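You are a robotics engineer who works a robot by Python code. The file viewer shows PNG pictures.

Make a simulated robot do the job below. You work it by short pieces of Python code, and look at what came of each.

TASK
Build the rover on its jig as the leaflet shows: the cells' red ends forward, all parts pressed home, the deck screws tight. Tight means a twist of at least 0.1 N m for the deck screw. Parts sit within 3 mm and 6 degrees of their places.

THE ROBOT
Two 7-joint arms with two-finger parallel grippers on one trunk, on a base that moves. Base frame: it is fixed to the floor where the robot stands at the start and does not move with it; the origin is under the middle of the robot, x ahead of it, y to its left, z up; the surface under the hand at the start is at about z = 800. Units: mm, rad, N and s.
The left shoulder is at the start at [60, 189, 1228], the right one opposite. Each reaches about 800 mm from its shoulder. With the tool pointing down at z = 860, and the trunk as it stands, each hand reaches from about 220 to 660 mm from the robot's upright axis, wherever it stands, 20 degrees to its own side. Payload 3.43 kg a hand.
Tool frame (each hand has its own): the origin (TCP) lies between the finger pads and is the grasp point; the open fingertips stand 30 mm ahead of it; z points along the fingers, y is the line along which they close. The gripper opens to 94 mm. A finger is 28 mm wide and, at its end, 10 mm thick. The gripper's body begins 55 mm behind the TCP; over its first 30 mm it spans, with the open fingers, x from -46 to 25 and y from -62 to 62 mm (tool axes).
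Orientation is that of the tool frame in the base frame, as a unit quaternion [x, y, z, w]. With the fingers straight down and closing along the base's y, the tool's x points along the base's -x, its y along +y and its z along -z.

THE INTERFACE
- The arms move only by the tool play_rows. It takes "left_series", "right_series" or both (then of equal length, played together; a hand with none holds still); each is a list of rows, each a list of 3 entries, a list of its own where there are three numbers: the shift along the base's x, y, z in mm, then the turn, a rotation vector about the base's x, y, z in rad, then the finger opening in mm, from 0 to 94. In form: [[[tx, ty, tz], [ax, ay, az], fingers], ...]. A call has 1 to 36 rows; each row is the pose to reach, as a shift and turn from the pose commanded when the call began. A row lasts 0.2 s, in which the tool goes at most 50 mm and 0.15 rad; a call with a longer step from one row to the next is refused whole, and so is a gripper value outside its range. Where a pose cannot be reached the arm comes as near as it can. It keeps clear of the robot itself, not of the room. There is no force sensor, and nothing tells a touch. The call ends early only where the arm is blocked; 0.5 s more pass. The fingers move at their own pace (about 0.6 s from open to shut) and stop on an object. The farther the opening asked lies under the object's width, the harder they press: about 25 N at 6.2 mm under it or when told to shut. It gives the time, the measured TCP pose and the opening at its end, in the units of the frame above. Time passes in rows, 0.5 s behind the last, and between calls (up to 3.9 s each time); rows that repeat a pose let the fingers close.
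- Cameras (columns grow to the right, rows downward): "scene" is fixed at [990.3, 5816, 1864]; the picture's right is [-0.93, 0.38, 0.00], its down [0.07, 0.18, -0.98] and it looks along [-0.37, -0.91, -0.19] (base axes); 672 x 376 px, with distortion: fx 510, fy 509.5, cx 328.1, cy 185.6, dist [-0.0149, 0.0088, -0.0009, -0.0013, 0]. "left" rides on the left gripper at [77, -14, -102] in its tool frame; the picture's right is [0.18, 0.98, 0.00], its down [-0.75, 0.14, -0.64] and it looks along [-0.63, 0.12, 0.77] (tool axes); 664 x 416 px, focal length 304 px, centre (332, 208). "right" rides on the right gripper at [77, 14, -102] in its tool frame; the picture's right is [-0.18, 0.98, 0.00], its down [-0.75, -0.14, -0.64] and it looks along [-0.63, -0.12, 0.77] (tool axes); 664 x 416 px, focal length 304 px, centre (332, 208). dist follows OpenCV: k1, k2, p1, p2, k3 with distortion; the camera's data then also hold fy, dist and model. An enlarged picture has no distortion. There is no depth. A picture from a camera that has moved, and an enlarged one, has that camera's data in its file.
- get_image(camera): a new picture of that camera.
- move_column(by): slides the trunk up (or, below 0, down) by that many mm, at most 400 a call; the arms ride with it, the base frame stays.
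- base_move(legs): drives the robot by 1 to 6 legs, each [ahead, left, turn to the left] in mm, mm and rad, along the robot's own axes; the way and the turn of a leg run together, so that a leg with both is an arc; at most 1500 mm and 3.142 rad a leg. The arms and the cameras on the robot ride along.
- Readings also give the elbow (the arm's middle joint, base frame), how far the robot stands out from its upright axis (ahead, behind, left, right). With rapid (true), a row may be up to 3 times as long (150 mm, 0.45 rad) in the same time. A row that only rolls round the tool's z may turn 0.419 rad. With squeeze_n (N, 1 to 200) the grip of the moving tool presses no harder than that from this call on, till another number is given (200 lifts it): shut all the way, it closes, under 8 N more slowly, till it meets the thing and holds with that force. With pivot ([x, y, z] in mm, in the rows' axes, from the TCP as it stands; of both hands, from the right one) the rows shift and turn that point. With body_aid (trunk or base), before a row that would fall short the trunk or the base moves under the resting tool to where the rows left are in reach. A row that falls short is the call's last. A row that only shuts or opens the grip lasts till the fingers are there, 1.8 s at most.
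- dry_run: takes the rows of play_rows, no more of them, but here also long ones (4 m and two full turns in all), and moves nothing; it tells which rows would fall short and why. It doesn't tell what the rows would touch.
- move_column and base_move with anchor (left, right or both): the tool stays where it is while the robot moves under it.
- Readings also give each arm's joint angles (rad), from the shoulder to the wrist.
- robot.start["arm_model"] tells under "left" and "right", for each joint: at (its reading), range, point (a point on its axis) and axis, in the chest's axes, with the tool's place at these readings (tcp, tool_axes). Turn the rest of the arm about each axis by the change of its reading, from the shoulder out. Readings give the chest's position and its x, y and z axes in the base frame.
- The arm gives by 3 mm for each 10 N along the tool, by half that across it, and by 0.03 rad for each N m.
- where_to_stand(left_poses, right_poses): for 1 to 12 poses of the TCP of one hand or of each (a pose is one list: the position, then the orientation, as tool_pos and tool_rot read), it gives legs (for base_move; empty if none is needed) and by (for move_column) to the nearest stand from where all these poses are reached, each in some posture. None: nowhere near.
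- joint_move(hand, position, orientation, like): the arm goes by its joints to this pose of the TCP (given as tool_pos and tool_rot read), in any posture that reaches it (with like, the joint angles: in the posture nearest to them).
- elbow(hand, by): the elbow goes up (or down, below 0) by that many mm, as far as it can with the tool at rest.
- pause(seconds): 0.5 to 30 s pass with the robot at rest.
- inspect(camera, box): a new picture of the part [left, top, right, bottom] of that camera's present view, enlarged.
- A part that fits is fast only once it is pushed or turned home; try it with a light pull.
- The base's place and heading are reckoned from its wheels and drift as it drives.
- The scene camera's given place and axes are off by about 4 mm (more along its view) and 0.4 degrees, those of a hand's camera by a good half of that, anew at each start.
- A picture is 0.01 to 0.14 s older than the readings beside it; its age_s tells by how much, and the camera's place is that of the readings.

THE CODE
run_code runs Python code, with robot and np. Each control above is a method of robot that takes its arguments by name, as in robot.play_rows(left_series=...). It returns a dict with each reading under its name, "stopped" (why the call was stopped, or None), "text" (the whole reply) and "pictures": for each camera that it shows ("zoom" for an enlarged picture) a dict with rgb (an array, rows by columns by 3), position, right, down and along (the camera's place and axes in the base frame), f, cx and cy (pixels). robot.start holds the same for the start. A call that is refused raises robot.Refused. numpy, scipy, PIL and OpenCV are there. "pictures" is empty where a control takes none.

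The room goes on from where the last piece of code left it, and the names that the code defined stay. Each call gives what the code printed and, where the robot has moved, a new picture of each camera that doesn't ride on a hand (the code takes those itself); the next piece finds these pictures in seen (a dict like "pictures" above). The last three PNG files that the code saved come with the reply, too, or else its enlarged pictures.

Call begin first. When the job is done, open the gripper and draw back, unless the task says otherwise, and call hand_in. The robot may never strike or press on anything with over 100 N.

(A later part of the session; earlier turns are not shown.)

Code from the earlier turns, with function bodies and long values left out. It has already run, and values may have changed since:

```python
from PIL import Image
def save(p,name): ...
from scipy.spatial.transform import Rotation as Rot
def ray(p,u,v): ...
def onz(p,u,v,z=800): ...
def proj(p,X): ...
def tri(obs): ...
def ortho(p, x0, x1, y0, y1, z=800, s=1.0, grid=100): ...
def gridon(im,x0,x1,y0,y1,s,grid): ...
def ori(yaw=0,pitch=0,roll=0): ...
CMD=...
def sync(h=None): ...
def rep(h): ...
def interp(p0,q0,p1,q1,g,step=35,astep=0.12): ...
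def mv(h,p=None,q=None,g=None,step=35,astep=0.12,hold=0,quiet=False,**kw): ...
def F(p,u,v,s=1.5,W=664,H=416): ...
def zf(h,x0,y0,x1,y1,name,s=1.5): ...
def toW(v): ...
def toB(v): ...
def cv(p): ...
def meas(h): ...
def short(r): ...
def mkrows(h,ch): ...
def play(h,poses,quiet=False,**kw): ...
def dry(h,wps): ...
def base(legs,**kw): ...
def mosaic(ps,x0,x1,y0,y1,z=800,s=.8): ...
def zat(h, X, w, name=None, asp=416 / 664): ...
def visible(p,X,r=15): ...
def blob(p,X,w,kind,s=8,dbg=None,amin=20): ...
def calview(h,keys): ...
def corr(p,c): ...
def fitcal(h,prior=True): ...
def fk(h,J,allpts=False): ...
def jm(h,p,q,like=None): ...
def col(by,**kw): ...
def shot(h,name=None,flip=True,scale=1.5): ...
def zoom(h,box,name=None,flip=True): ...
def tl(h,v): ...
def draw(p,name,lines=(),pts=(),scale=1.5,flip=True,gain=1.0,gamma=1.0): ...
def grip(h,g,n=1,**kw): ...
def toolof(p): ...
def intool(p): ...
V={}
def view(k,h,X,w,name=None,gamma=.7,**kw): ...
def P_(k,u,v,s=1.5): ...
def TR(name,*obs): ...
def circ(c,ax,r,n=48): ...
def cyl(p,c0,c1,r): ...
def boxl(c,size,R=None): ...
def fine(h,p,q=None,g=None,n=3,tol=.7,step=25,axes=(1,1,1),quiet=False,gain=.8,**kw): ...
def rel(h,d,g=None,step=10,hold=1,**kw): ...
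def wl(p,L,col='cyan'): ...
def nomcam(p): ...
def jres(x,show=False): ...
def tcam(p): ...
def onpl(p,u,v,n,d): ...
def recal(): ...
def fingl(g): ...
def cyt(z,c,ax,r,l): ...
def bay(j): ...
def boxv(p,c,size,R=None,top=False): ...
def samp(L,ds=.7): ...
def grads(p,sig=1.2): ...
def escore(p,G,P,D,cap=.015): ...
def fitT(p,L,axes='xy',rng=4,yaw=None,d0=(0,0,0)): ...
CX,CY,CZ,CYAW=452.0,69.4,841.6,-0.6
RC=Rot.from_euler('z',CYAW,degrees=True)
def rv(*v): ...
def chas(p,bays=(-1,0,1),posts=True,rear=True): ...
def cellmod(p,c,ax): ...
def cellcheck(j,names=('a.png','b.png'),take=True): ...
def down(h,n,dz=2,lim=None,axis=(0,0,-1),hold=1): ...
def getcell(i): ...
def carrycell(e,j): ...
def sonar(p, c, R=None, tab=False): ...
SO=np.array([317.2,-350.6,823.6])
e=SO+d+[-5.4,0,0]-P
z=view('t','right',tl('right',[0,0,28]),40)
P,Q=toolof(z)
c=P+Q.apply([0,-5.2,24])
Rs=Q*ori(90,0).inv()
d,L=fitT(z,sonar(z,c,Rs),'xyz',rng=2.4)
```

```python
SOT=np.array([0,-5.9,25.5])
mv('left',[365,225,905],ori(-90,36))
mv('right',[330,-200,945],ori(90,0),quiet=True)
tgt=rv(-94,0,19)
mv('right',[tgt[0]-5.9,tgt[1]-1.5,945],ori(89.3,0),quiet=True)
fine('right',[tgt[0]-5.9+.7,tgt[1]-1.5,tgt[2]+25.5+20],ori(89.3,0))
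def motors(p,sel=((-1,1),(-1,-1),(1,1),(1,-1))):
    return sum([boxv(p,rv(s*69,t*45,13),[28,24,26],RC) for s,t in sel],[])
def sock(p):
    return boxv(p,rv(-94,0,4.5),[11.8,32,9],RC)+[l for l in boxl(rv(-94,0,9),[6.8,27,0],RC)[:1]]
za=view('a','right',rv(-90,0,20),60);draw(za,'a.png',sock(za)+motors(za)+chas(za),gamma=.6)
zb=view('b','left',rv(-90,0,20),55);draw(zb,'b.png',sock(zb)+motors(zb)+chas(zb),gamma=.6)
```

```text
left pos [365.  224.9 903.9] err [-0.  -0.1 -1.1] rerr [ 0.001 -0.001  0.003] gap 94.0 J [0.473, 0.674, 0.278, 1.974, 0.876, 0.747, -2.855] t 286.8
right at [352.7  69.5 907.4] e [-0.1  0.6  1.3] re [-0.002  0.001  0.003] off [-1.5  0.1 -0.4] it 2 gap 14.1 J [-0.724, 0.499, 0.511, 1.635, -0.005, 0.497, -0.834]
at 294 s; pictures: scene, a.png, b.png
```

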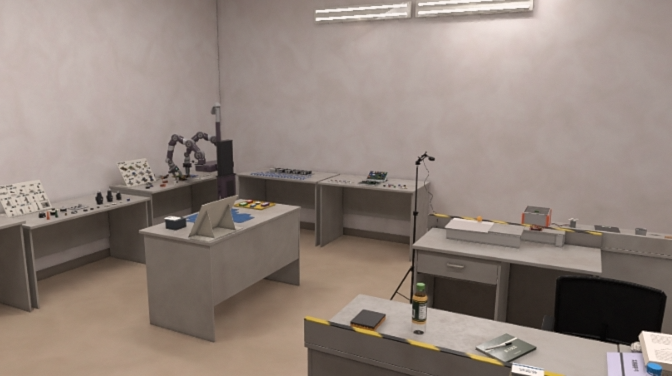

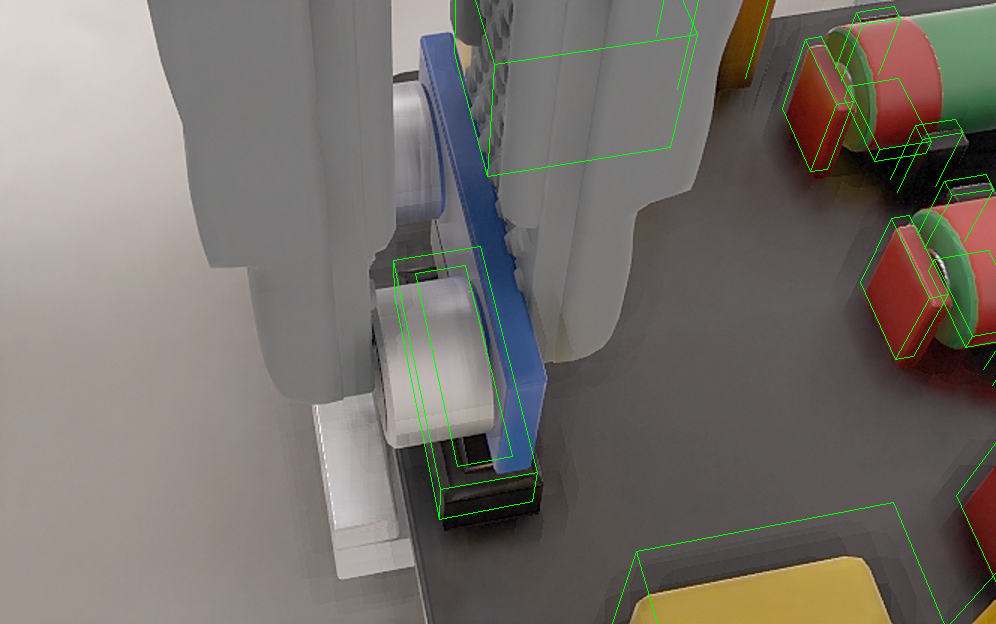

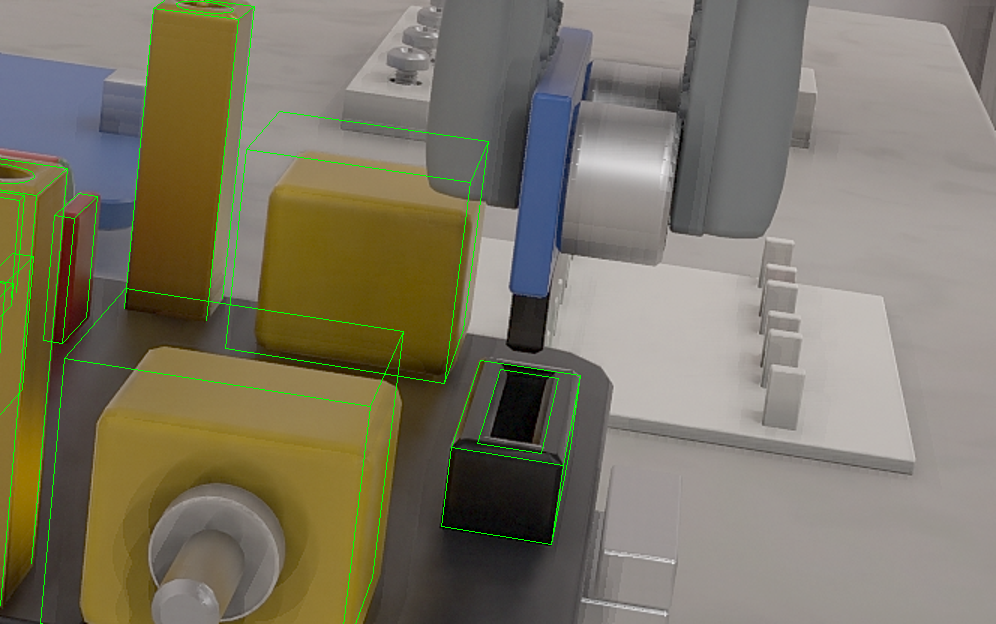

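```python
def motors(p,sel=((-1,1),(-1,-1),(1,1),(1,-1))):
    return sum([boxv(p,rv(s*70,t*46,11),[25,21,22],RC) for s,t in sel],[])
def sonar(p,c,R=None,tab=False):
    R=R or Rot.identity();c=np.array(c,float);L=boxv(p,c,[3.7,44,20],R)
    for s in(1,-1):
        a=c+R.apply([-2.5,13*s,0]);b=c+R.apply([-11.5,13*s,0]);L+=cyl(p,a,b,8)[2:]
    if tab:L+=boxv(p,c+R.apply([0,0,-14]),[3.7,24,8],R)
    return L
def soncheck(take=True,names=('a.png','b.png')):
    if take: view('a','right',rv(-90,0,20),60);view('b','left',rv(-90,0,20),55)
    p=V['a'];d,L1=fitT(p,sock(p)+chas(p,rear=False),'xy',rng=3);P,Q=toolof(p);c=P+Q.apply(SOT);ea=c-d-rv(-94,0,19);print('own',ea.round(1));draw(p,names[0],L1+[(l,'cyan') for l in sonar(p,c,Q*ori(90,0).inv(),True)],gamma=.6)
    p=V['b'];d,L1=fitT(p,sock(p)+chas(p,rear=False),'xz',rng=3);c=rv(-94,0,19)+d+ea;e,L2=fitT(p,sonar(p,c,RC,True),'xz',rng=3);print('obs',(ea+e).round(1));draw(p,names[1],L1+[(l,'cyan') for l in L2],gamma=.6)
    return ea,ea+e
o=soncheck(False)
```

```text
fit [ 0.08 -1.48  0.  ] yaw 0.0 score 0.21
own [ 0.2 -0.1 20.1]
fit [-0.05  0.   -0.09] yaw 0.0 score 0.26
fit [-0.03  0.    0.08] yaw 0.0 score 0.71
obs [ 0.1 -0.1 20.2]
at 294 s; pictures: a.png, b.png
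```

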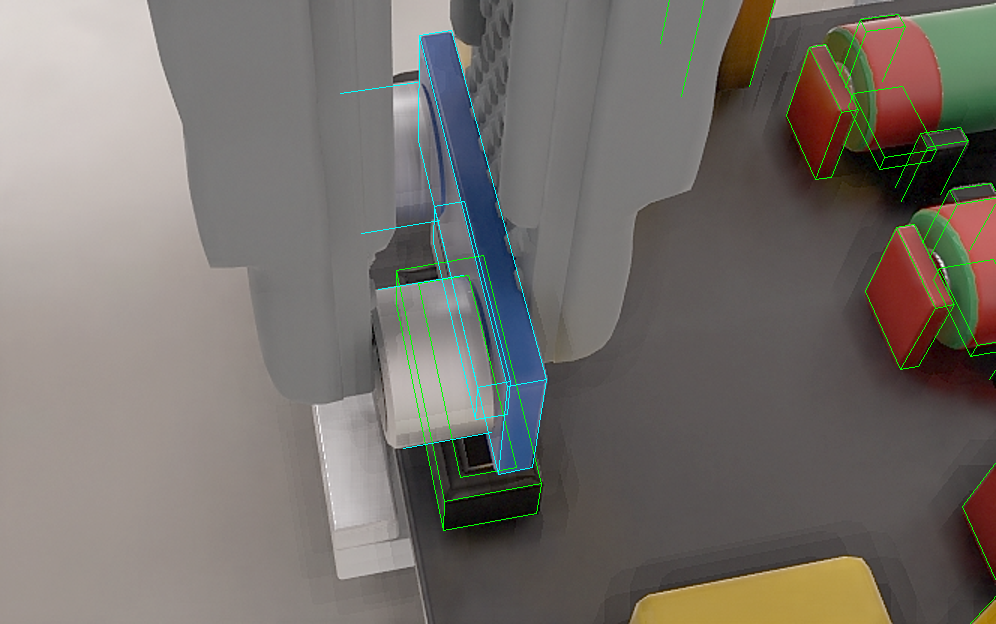

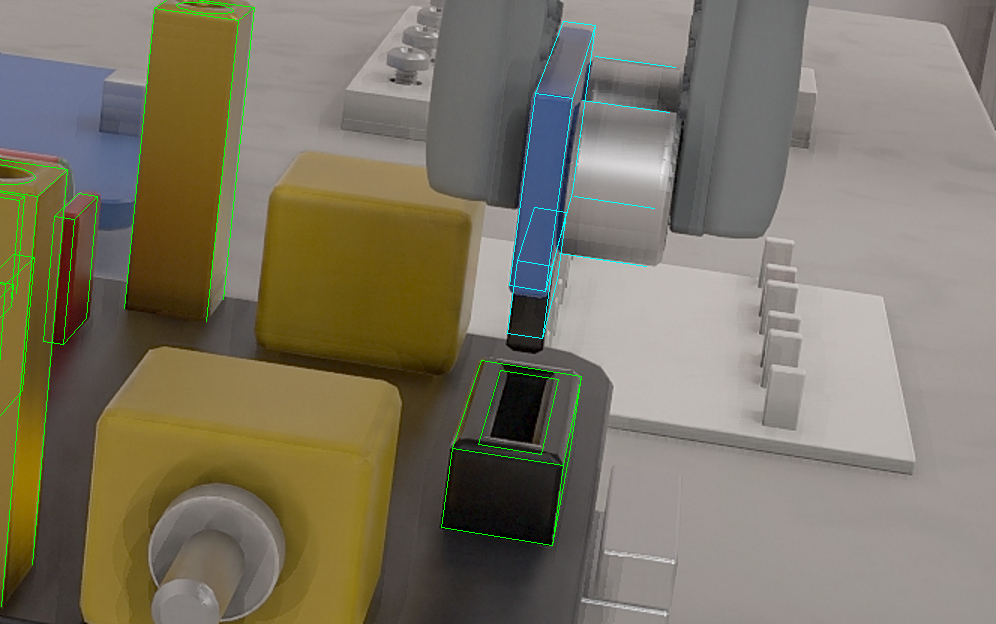

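```python
rel('right',[0,0,-9],step=4,hold=2)
ea,eb=soncheck(names=(None,None))
rel('right',[-eb[0]*.8,-ea[1]*.8,0],quiet=True)
down('right',7,2,lim=4)
o=soncheck()
```

```text
right pos [353.6  68.  897.6] err [ 2.3 -1.   0.9] rerr [-0.002  0.001  0.003] gap 14.1 J [-0.721, 0.517, 0.52, 1.627, -0.005, 0.478, -0.836] t 294.6
fit [ 1.32 -0.59  0.  ] yaw 0.0 score 0.19
own [ 0.4 -1.4 12.6]
fit [-0.01  0.   -0.08] yaw 0.0 score 0.26
fit [ 0.47  0.   -1.12] yaw 0.0 score 0.69
obs [ 0.8 -1.4 11.5]
 cmd [350.6  70.1 894.7] at [352.   70.3 895.5] err [1.4 0.3 0.8] lag 0.8 rerr [-0.002  0.001  0.003] gap 14.1
 cmd [350.6  70.1 892.7] at [351.4  70.2 895.1] err [0.8 0.1 2.4] lag 2.4 rerr [-0.001 -0.004  0.003] gap 14.1
 cmd [350.6  70.1 890.7] at [352.   69.3 890.2] err [ 1.4 -0.8 -0.5] lag -0.5 rerr [-0.001 -0.004  0.003] gap 14.1
 cmd [350.6  70.1 888.7] at [352.1  69.  890.1] err [ 1.5 -1.1  1.4] lag 1.4 rerr [-0.003 -0.003  0.003] gap 14.1
 cmd [350.6  70.1 886.7] at [352.2  69.4 887.8] err [ 1.6 -0.6  1.1] lag 1.1 rerr [-0.007 -0.002  0.003] gap 14.1
 cmd [350.6  70.1 884.7] at [352.1  69.8 887.8] err [ 1.6 -0.3  3.1] lag 3.1 rerr [-0.01  -0.003  0.003] gap 14.1
 cmd [350.6  70.1 882.7] at [352.1  69.8 887.6] err [ 1.5 -0.2  4.9] lag 4.9 rerr [-0.01  -0.003 -0.002] gap 14.1
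fit [-1.2  -0.58  0.  ] yaw 0.0 score 0.19
own [ 0.  -0.3  1.7]
fit [-0.66  0.   -0.28] yaw 0.0 score 0.23
fit [0.2  0.   0.36] yaw 0.0 score 0.71
obs [ 0.2 -0.3  2.1]
at 299 s; pictures: scene, a.png, b.png
```

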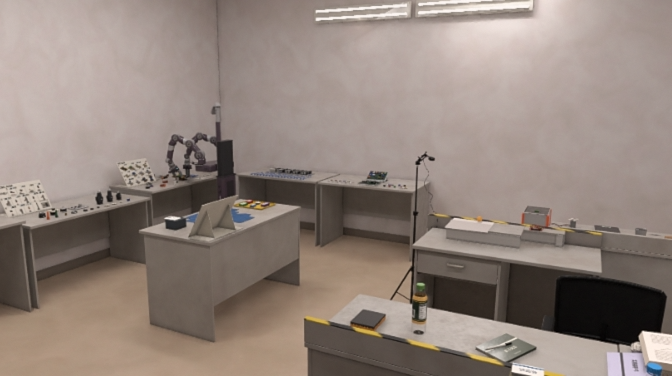

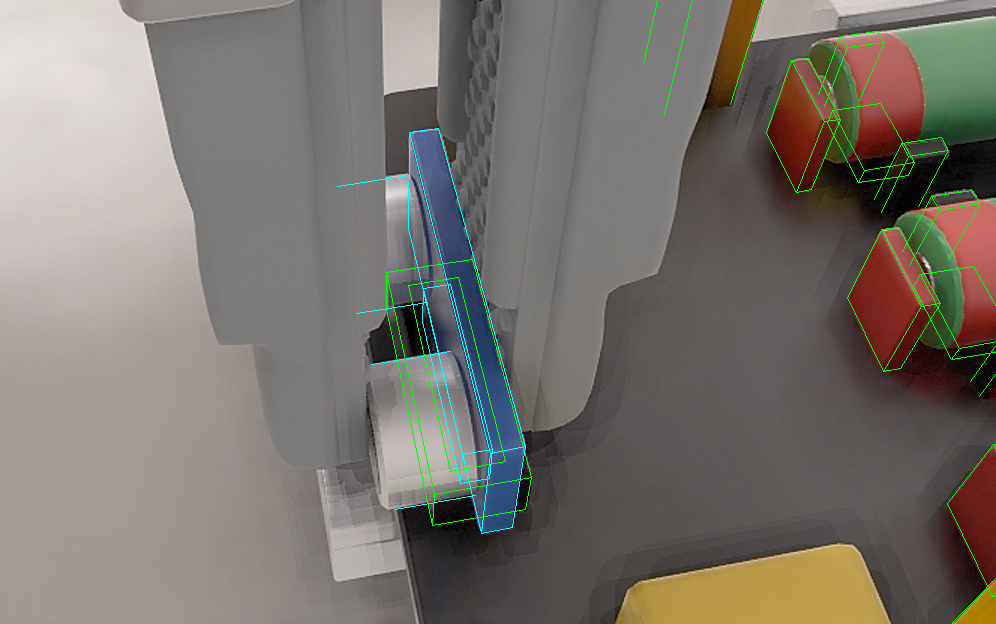

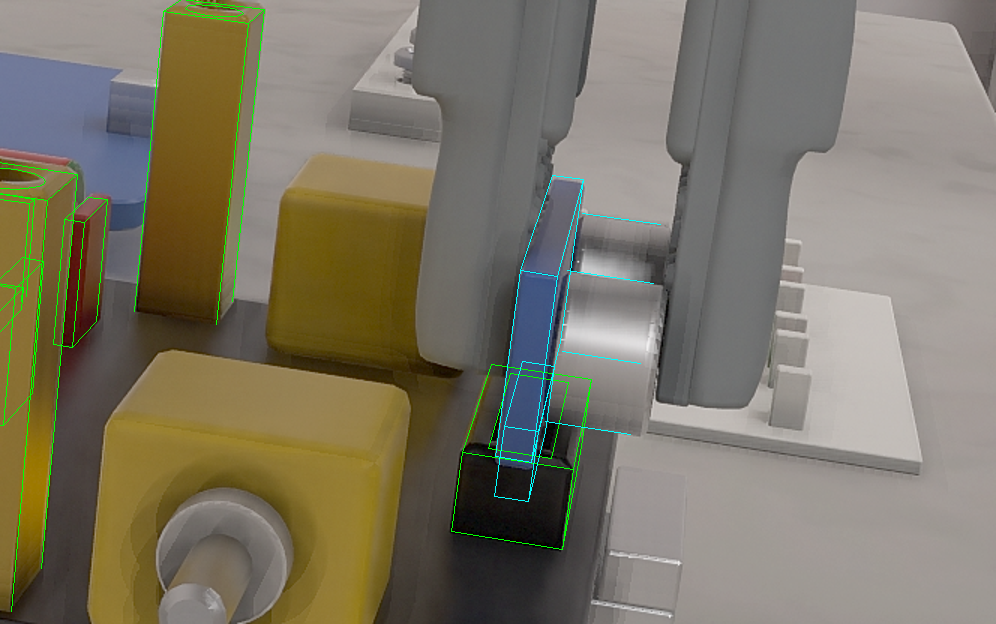

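```python
down('right',2,2,lim=9)
o=soncheck(names=(None,None))
view('t','left',rv(-94,0,12),25,'b.png',gamma=.5)
```

```text
cmd [350.6  70.1 880.7] at [351.   69.1 887.9] err [ 0.5 -0.9  7.2] lag 7.2 rerr [-0.007 -0.006  0.001] gap 14.1
 cmd [350.6  70.1 878.7] at [351.   69.2 887.7] err [ 0.4 -0.8  9. ] lag 9.0 rerr [-0.009 -0.007 -0.003] gap 14.1
fit [-0.03  0.39  0.  ] yaw 0.0 score 0.18
own [-0.7 -0.9  1.9]
fit [-0.42  0.   -1.3 ] yaw 0.0 score 0.2
fit [ 1.03  0.   -0.04] yaw 0.0 score 0.68
obs [ 0.4 -0.9  1.9]
at 300 s; pictures: scene, b.png
```

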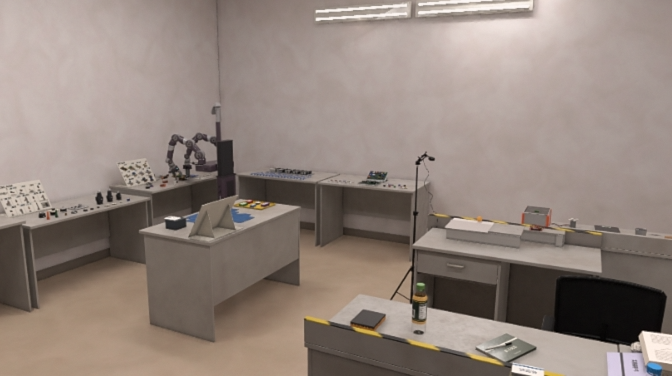

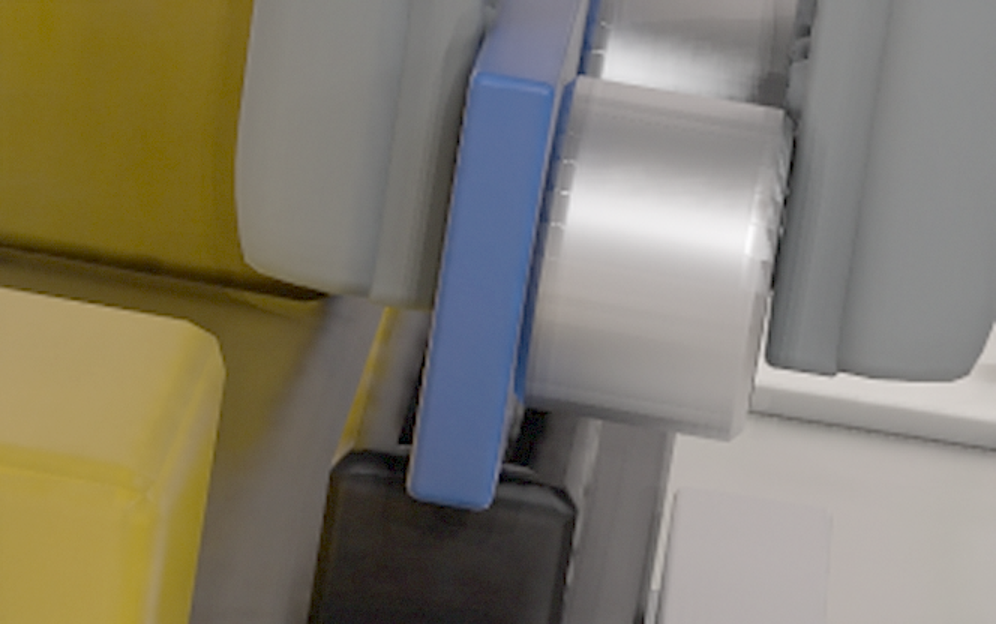

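```python
rel('right',[0,0,8],step=3,hold=2)
v0=view('t0','left',rv(-94,0,12),35)
rel('right',[0,0,3],step=2,hold=3)
v1=view('t','left',rv(-94,0,12),35)
a=draw(v0,None,gamma=.5,scale=1);b=draw(v1,None,gamma=.5,scale=1);Image.fromarray(np.hstack([a,b])).save('a.png')
rel('right',[0,0,-8],step=2,hold=2)
```

```text
right pos [352.7  70.1 888.1] err [2.1 0.  1.4] rerr [-0.007  0.005 -0.001] gap 14.1 J [-0.726, 0.543, 0.525, 1.611, -0.005, 0.468, -0.827] t 301.4
right pos [351.9  68.4 889.8] err [ 1.4 -1.7  0.1] rerr [-0.002  0.007  0.001] gap 14.1 J [-0.723, 0.536, 0.525, 1.618, 0.005, 0.469, -0.843] t 302.5
right pos [351.5  69.4 887.6] err [ 0.9 -0.7  5.9] rerr [-0.005 -0.002  0.001] gap 14.1 J [-0.728, 0.543, 0.527, 1.611, -0.014, 0.461, -0.819] t 303.8
at 304 s; pictures: scene, a.png
```

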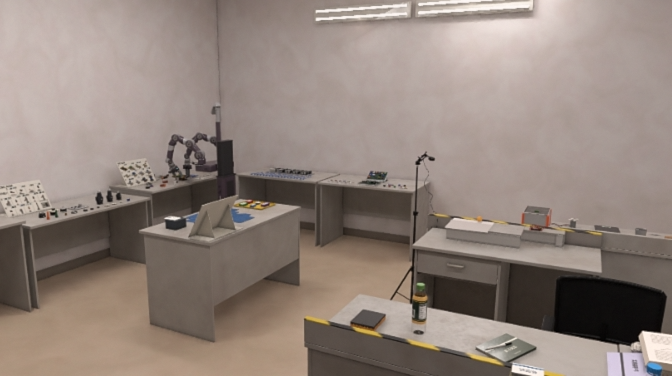

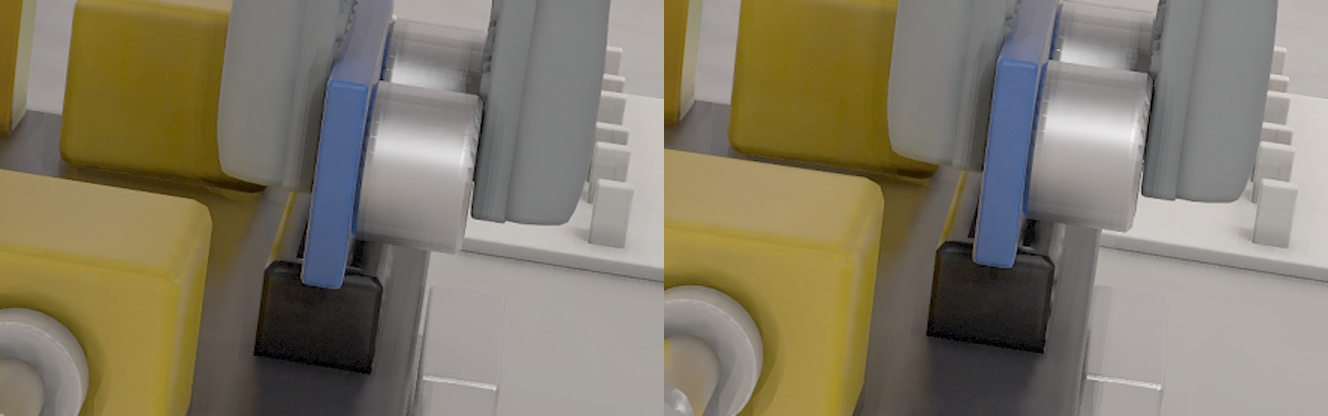

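```python
rel('right',[0,0,5],step=3,quiet=True)
grip('right',26,2,quiet=True)
mv('right',CMD['right'][0]+[0,0,60],step=12,quiet=True)
mv('right',[400,-150,950],ori(90,0),g=94,quiet=True)
mv('left',[400,300,940],ori(-90,0),quiet=True)
mv('left',[450,530,900],ori(-90,0))
view('d1','left',[452,527,808],45,'a.png')
mv('left',[440,527,900],ori(0,0))
view('d2','left',[452,527,808],45,'b.png')
```

```text
left pos [450.3 528.5 899.4] err [ 0.3 -1.5 -0.6] rerr [ 0.002 -0.001 -0.   ] gap 94.0 J [0.719, 1.073, -0.031, 1.278, 0.0, 0.819, -2.288] t 312.2
left pos [440.1 528.7 899. ] err [ 0.1  1.7 -1. ] rerr [0.003 0.003 0.004] gap 94.0 J [0.724, 1.028, 0.016, 1.304, -0.005, 0.794, -0.719] t 315.5
at 315 s; pictures: scene, a.png, b.png
```

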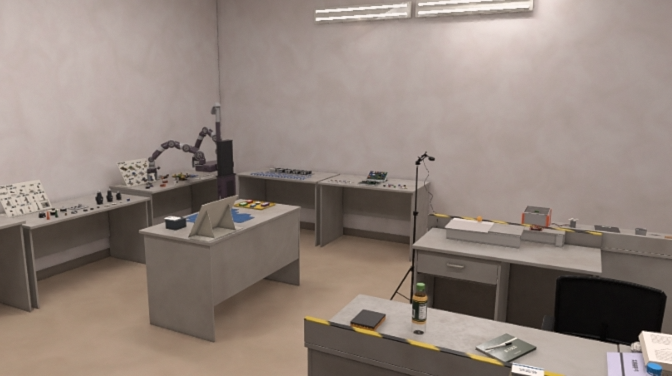

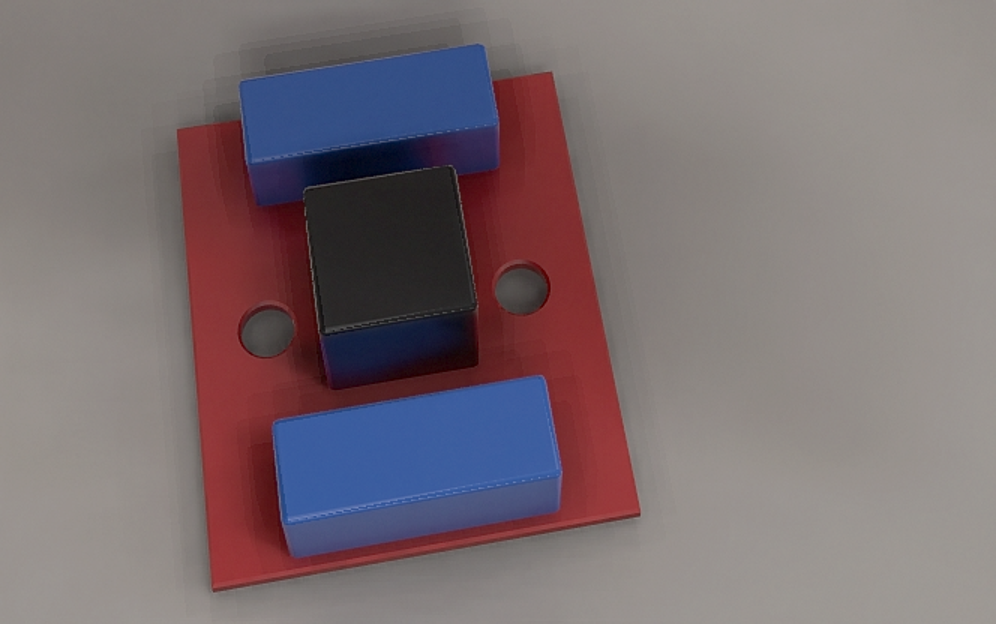

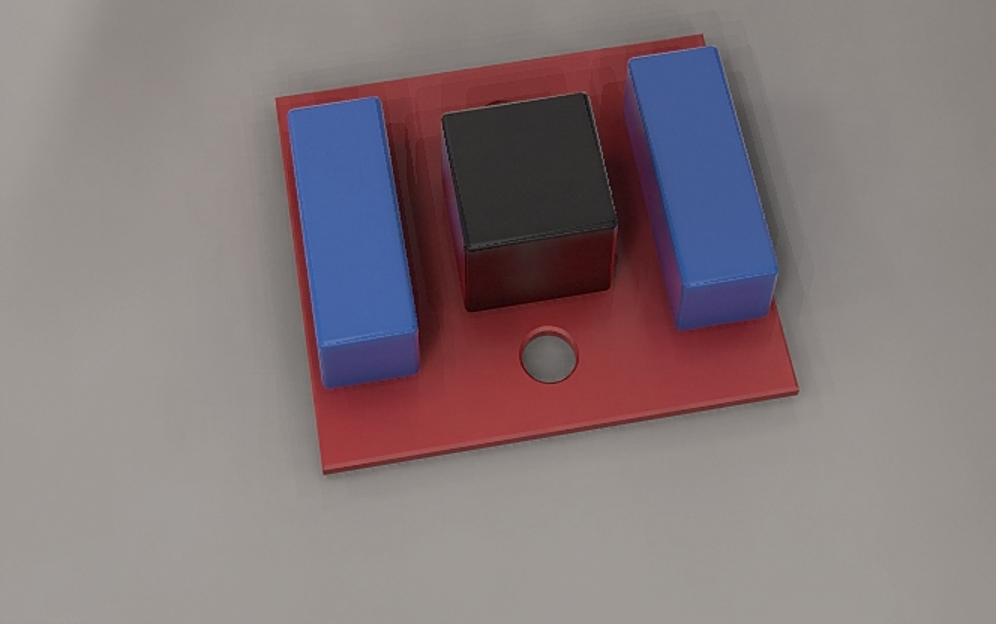

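```python
A=[TR('pcb',('d1',*a),('d2',*b)) for a,b in(((178,129),(703,35)),((552,72),(798,389)),((639,512),(323,467)),((212,585),(276,98)))]
c=np.mean(A,0);ey=(A[2]+A[3]-A[0]-A[1]);ang=np.degrees(np.arctan2(ey[1],ey[0]));print(c,ang,np.linalg.norm(ey)/2,np.linalg.norm(A[0]+A[3]-A[1]-A[2])/2)
Rd=Rot.from_euler('z',ang,degrees=True)
for n,a,b in(('hole',(522,287),(549,354)),('blk',(304,186),(588,93)),('blk',(477,308),(465,249)),('blk',(456,166),(618,226)),('blk',(322,333),(442,115)),('blue',(283,522),(288,109)),('blue',(562,471),(319,345)),('blue',(546,375),(418,331))):
    X,e=tri([P_('d1',*a),P_('d2',*b)]);print(n,Rd.inv().apply(X-c).round(1))
for n,a,b in(('pin top',('s1',391,328),('f1',421,150)),('pin top',('s1',458,194),('f1',586,175)),('bar',('s1',557,324),('f1',481,300))):
    X,e=tri([P_(*a),P_(*b)]);print(n,RC.inv().apply(X-rv(0,0,0)).round(1))
def pins(p):
    L=[]
    for t in(1,-1):
        L+=cyl(p,rv(75,12*t,9),rv(75,12*t,19),2)[1:]+cyl(p,rv(75,12*t,0),rv(75,12*t,9),4.5)[1:]
    for x in(57.5,92.5):L+=boxv(p,rv(x,0,4.5),[4,16,9],RC)
    return L
p=V['f1'];d,L=fitT(p,chas(p),'xyz');draw(p,'a.png',[l+d for l in pins(p)+motors(p)],gamma=.7)
```

```text
pcb [487.4 512.4 802.7] [0.09, 0.09]
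pcb [452.1 499.4 802.9] [0.08, 0.08]
pcb [436.9 540.4 803. ] [0.11, 0.11]
pcb [472.2 553.4 803. ] [0.02, 0.02]
[462.15  526.393 802.915] 110.32274106911326 43.7253216041504 37.62510276267099
hole [ 0.1 12.   0.5]
blk [-7.  -6.8 13.8]
blk [ 7.   6.9 14.1]
blk [-6.7  7.  13.9]
blk [ 6.9 -6.7 13.9]
blue [ 20.8 -11.7  10.1]
blue [20.8 12.  10.6]
blue [12.1 12.  10.1]
pin top [75.3 12.  19.1]
pin top [ 75.1 -11.7  19.4]
bar [57.2  0.4  9.4]
fit [ 0.77  0.01 -0.31] yaw 0.0 score 0.34
at 315 s; pictures: a.png
```

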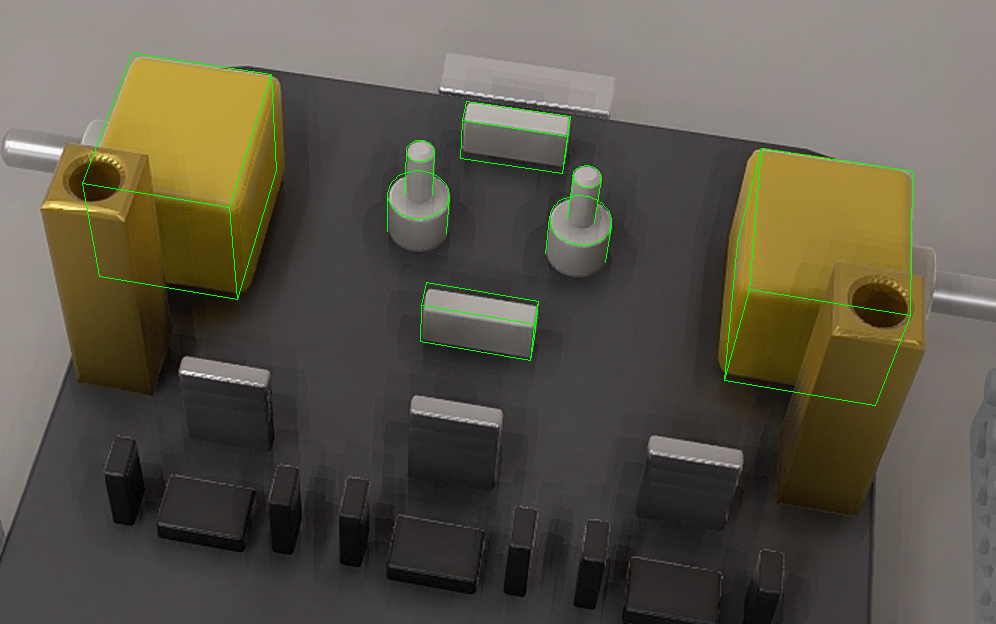

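```python
def drv(p,c,R):
    c=np.array(c,float);L=boxv(p,c+R.apply([0,0,-1]),[44,37.8,2],R,top=True)+boxv(p,c+R.apply([0,0,7]),[14,14,14],R,top=True)
    for s in(1,-1):
        L+=boxv(p,c+R.apply([16.5*s,0,5.1]),[9,24,10.2],R,top=True)
        h=c+R.apply([0,12*s,0])
        if (p['position']-h)@(h-c)>0:L.append(circ(h,R.apply([0,0,1]),2.7,24))
    return L
DC=c.copy()
mv('left',[DC[0],DC[1],890],ori(20.3,0),g=56,quiet=True)
fine('left',[DC[0],DC[1],856],ori(20.3,0))
z=view('t','left',DC,45);d,L=fitT(z,drv(z,DC,Rd),'xyz',yaw=DC);P,Q=toolof(z);e=DC+d-P;print(e);draw(z,'a.png',L,gamma=.7)
```

```text
left at [462.4 526.4 855.5] e [ 0.3  0.1 -0.5] re [0.001 0.003 0.001] off [0.3 0.7 0.3] it 1 gap 55.9 J [0.698, 1.171, 0.014, 1.161, -0.002, 0.798, -0.342]
fit [ 0.93  1.52 -3.43] yaw 0.36 score 0.87
[  0.707  -0.465 -56.015]
at 319 s; pictures: scene, a.png
```

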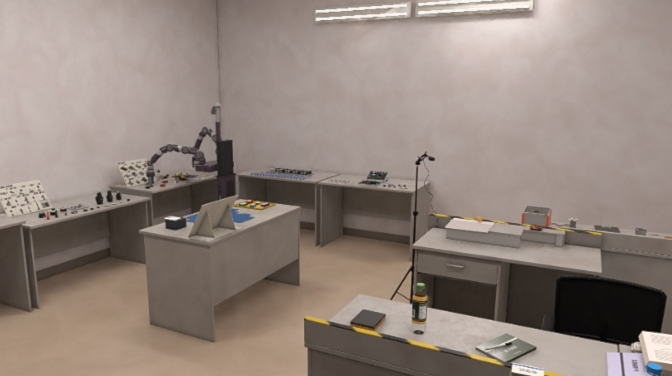

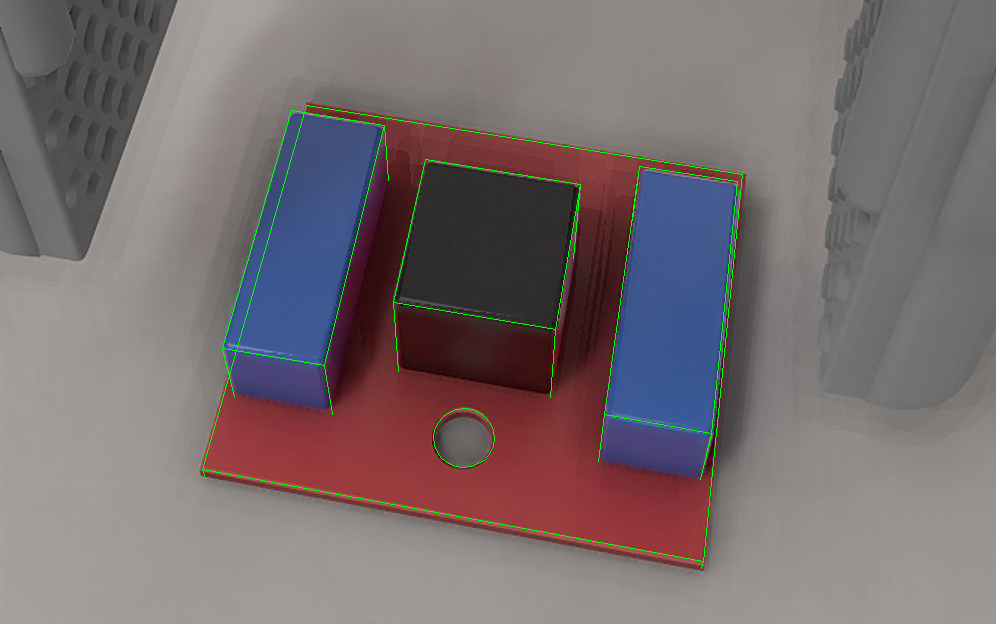

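```python
rel('left',[-.3,-.5,-22],step=7);grip('left',0,2)
rel('left',[0,0,30],step=8)
z=view('t','left',tl('left',[5,0,30]),42);P,Q=toolof(z);Rq=Q*ori(-90,0).inv();c=P+Q.apply([0,0,32]);d,L=fitT(z,drv(z,c,Rq),'xyz',yaw=c);DT=Q.inv().apply(c+d-P);print(DT);draw(z,'a.png',L,gamma=.7)
```

```text
left pos [462.2 526.2 834.4] err [ 0.1 -0.3  0.1] rerr [-0.001  0.004  0.001] gap 55.9 J [0.698, 1.22, 0.023, 1.127, -0.002, 0.773, -0.34] t 320.0
left pos [463.2 525.9 833.9] err [ 1.1 -0.7 -0.4] rerr [-0.001  0.004  0.003] gap 41.1 J [0.696, 1.223, 0.021, 1.122, -0.002, 0.778, -0.339] t 321.1
left pos [461.8 525.9 864.2] err [-0.3 -0.6 -0.1] rerr [-0.005  0.007  0.003] gap 41.1 J [0.696, 1.154, 0.019, 1.164, 0.0, 0.81, -0.34] t 322.4
fit [ 0.25  0.74 -2.36] yaw 0.04 score 0.81
[-0.51   0.608 34.355]
at 322 s; pictures: scene, a.png
```

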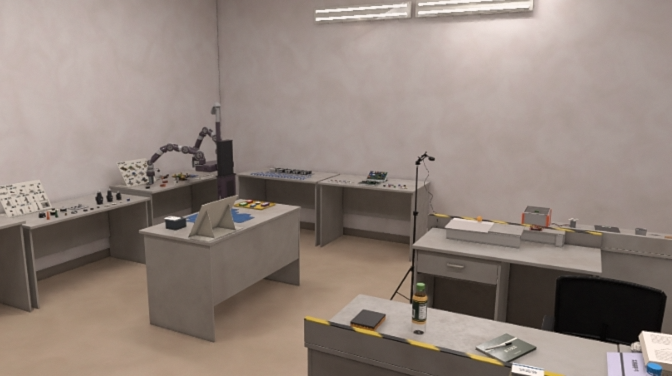

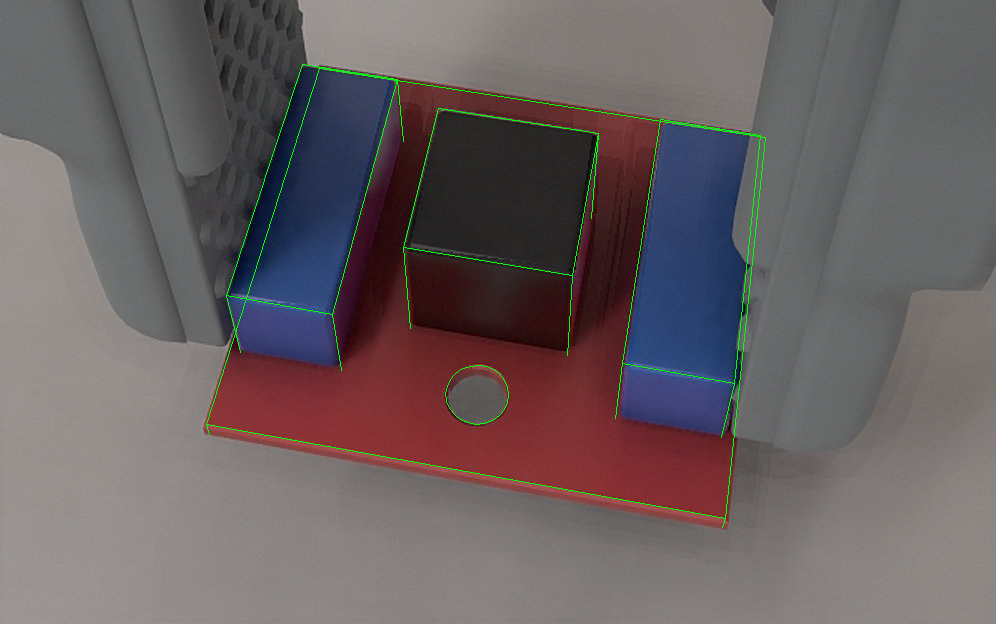

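```python
mv('right',[520,-90,910],ori(90,32))
mv('left',[462,526,945],None,quiet=True)
mv('left',[480,280,945],ori(-90.6,0),quiet=True)
t=rv(75,0,0)
mv('left',[t[0],t[1],945],ori(-90.6,0),quiet=True)
fine('left',[t[0],t[1]+.8,CZ+28+32],ori(-90.6,0))
def drvcheck(take=True,names=('a.png','b.png')):
    if take: view('a','left',rv(65,10,20),55);view('b','right',rv(70,0,20),50)
    p=V['a'];d,L1=fitT(p,pins(p)+chas(p),'xyz',rng=3);P,Q=toolof(p);Rq=Q*ori(-90,0).inv();c=P+Q.apply(DT);e,L2=fitT(p,drv(p,c,Rq),'xy',rng=2);ea=c+e-d-rv(75,0,11);print('own',ea.round(1),'yaw',Rq.as_euler('xyz',degrees=True).round(2));draw(p,names[0],L1+[(l,'cyan') for l in L2],gamma=.6)
    p=V['b'];d,L1=fitT(p,pins(p)+chas(p),'xyz',rng=3);c=rv(75,0,11)+d+ea;e,L2=fitT(p,drv(p,c,Rq),'xz',rng=4);print('obs',(ea+e).round(1));draw(p,names[1],L1+[(l,'cyan') for l in L2],gamma=.6)
    return ea,ea+e
DT=np.array([.7,.3,32.]);o=drvcheck()
```

```text
right pos [520.8 -89.  912. ] err [0.8 1.  2. ] rerr [-0.003  0.002 -0.001] gap 94.0 J [0.023, 0.723, 0.485, 1.281, 0.791, 0.838, -2.19] t 323.8
left at [525.9  70.5 900.8] e [-1.   1.1 -0.8] re [-0.001 -0.004  0.001] off [-0.6  0.7 -0.6] it 2 gap 41.1 J [-0.251, 0.894, 0.152, 1.401, 0.002, 0.689, -1.332]
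fit [ 2.02 -1.02  1.36] yaw 0.0 score 0.12
fit [-0.07  0.29  0.  ] yaw 0.0 score 0.8
own [-1.3  2.9 15.3] yaw [-0.12 -0.08 -0.66]
fit [ 0.24 -1.29  0.09] yaw 0.0 score 0.13
fit [0.9  0.   1.04] yaw 0.0 score 0.75
obs [-0.4  2.9 16.4]
at 334 s; pictures: scene, a.png, b.png
```

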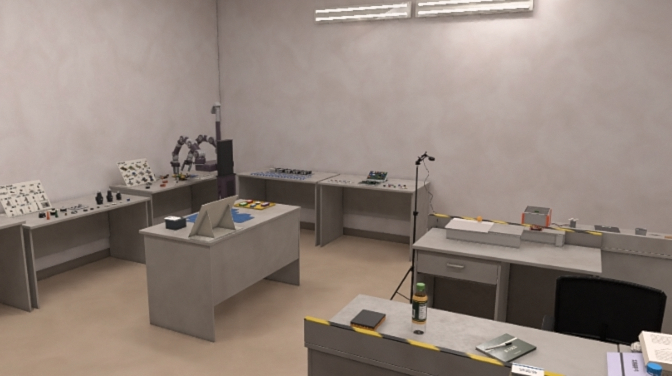

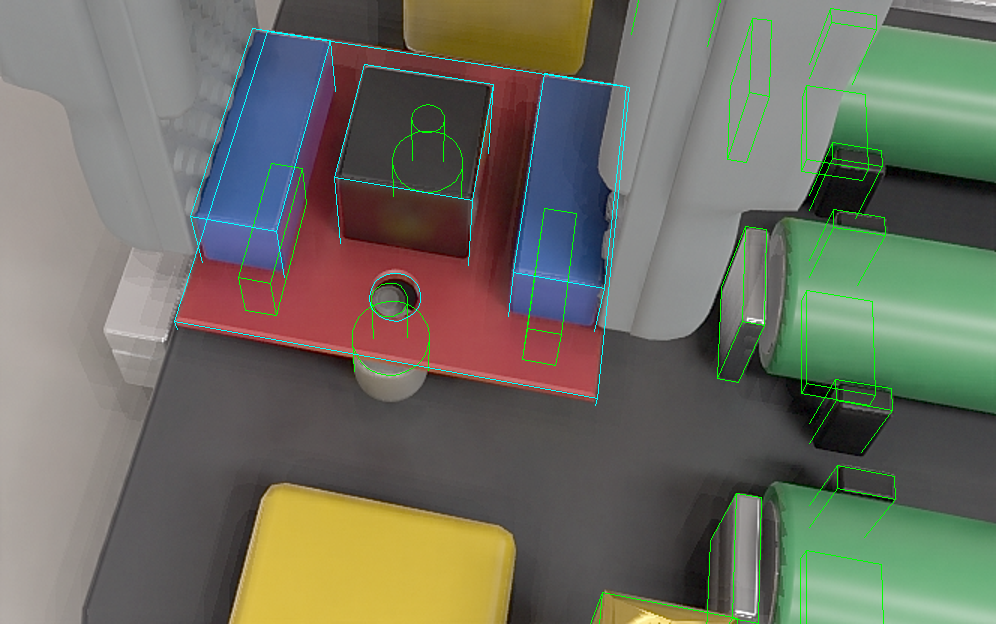

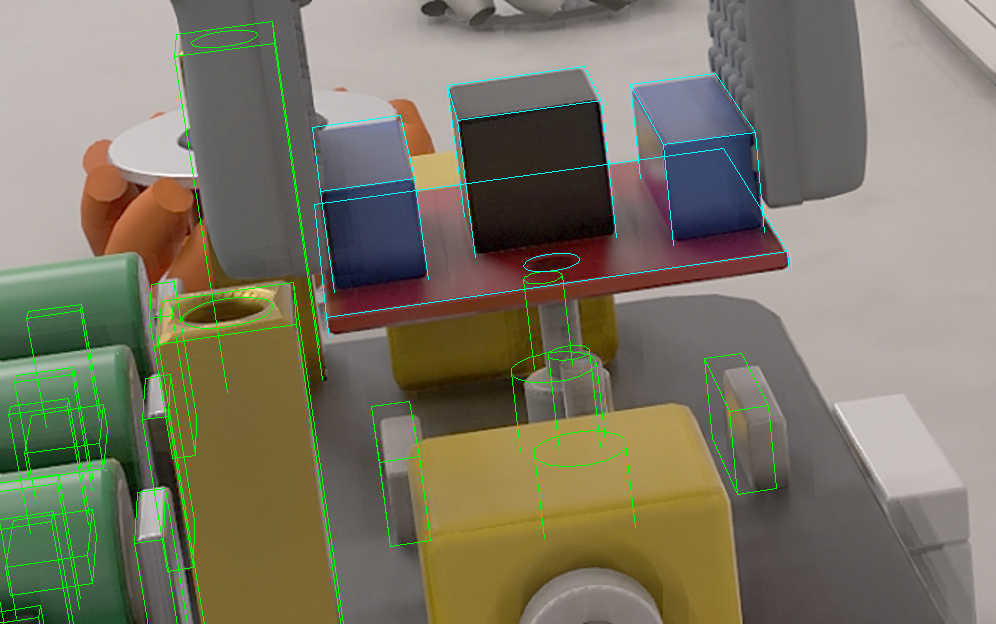

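```python
def rearmod(p):
    L=pins(p)
    for j in(-1,0,1):L+=boxv(p,rv(34.7,31*j,8.1),[2.5,12,16.2],RC,top=True)
    for t in(1,-1):L+=boxv(p,rv(45,t*49,20),[11,11,40],RC,top=True)+[circ(rv(45,t*49,40),[0,0,1],3.7,24)]
    return L
p=V['b'];d,L1=fitT(p,rearmod(p),'xyz',rng=3,yaw=rv(75,0,0));draw(p,'b.png',L1,gamma=.6)
p=V['a'];d,L1=fitT(p,rearmod(p),'xyz',rng=3,yaw=rv(75,0,0))
z=view('t','left',rv(75,12,20),20);draw(z,'a.png',L1,gamma=.6)
```

```text
fit [ 0.13  2.81 -1.24] yaw -0.34 score 0.39
fit [ 2.2  -0.61  2.53] yaw 0.47 score 0.24
at 334 s; pictures: b.png, a.png
```

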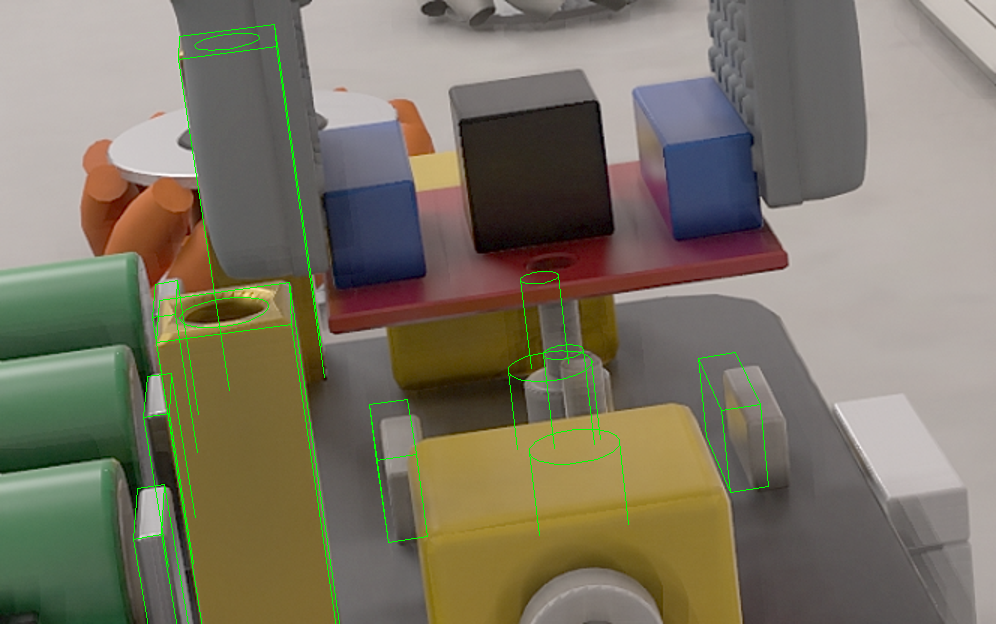

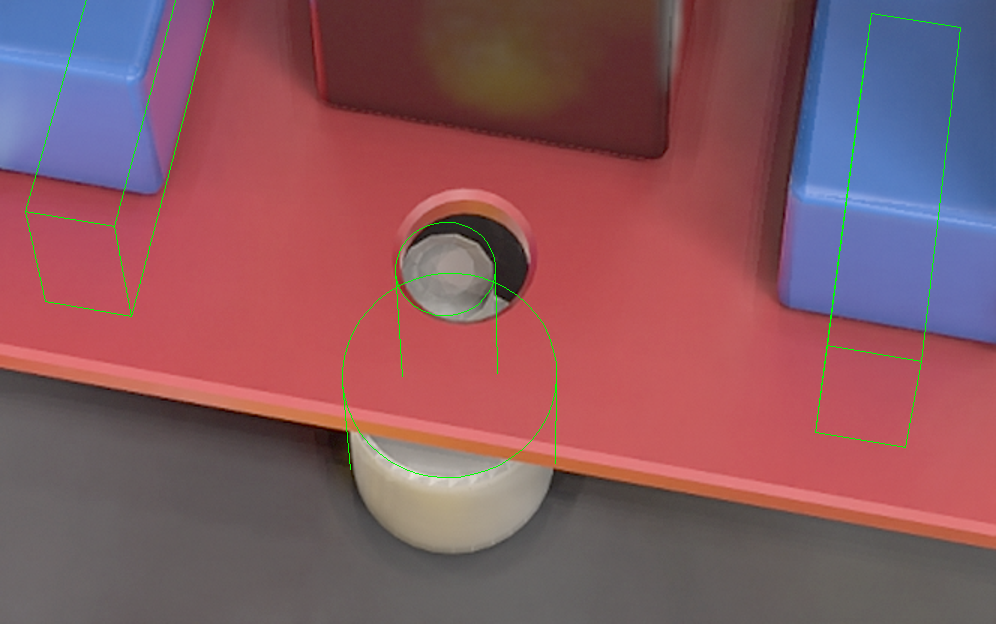

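```python
PX=76.2
def pins(p):
    L=[]
    for t in(1,-1):
        L+=cyl(p,rv(PX,12*t,8),rv(PX,12*t,17.5),2)[1:]+cyl(p,rv(PX,12*t,0),rv(PX,12*t,8),4.5)[1:]
    for x in(PX-18,PX+18):L+=boxv(p,rv(x,0,4),[4,16,8],RC)
    return L
def drvcheck(take=True,names=('a.png','b.png')):
    if take: view('a','left',rv(65,10,20),55);view('b','right',rv(70,0,20),50)
    p=V['a'];d,L1=fitT(p,rearmod(p),'xyz',rng=3);P,Q=toolof(p);Rq=Q*ori(-90,0).inv();c=P+Q.apply(DT);e,L2=fitT(p,drv(p,c,Rq),'xy',rng=2);ea=c+e-d-rv(PX,0,10);print('own',ea.round(1),'yaw',Rq.as_euler('xyz',degrees=True).round(2));draw(p,names[0],L1+[(l,'cyan') for l in L2],gamma=.6)
    p=V['b'];d,L1=fitT(p,rearmod(p),'xz',rng=3);c=rv(PX,0,10)+d+ea;e,L2=fitT(p,drv(p,c,Rq),'xz',rng=4);print('obs',(ea+e).round(1));draw(p,names[1],L1+[(l,'cyan') for l in L2],gamma=.6)
    return ea,ea+e
ea,eb=drvcheck(False,(None,None))
rel('left',[-eb[0],-2.6,-4.5],hold=2)
ea,eb=drvcheck()
```

```text
fit [ 1.5  -2.04 -1.11] yaw 0.0 score 0.24
fit [-0.07  0.29  0.  ] yaw 0.0 score 0.8
own [-2.   3.9 18.8] yaw [-0.12 -0.08 -0.66]
fit [ 0.25  0.   -0.43] yaw 0.0 score 0.45
fit [ 0.55  0.   -1.63] yaw 0.0 score 0.78
obs [-1.4  3.9 17.2]
left pos [528.8  66.8 895.6] err [ 0.9 -0.7 -0.9] rerr [ 0.003 -0.004 -0.001] gap 41.1 J [-0.257, 0.909, 0.152, 1.389, 0.0, 0.686, -1.328] t 335.0
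fit [-1.46 -1.03 -2.22] yaw 0.0 score 0.21
fit [-0.1   0.28  0.  ] yaw 0.0 score 0.81
own [-0.8  1.8 13.7] yaw [-0.01 -0.13 -0.7 ]
fit [ 0.12  0.   -0.08] yaw 0.0 score 0.43
fit [ 0.61  0.   -2.03] yaw 0.0 score 0.8
obs [-0.2  1.8 11.6]
at 335 s; pictures: scene, a.png, b.png
```

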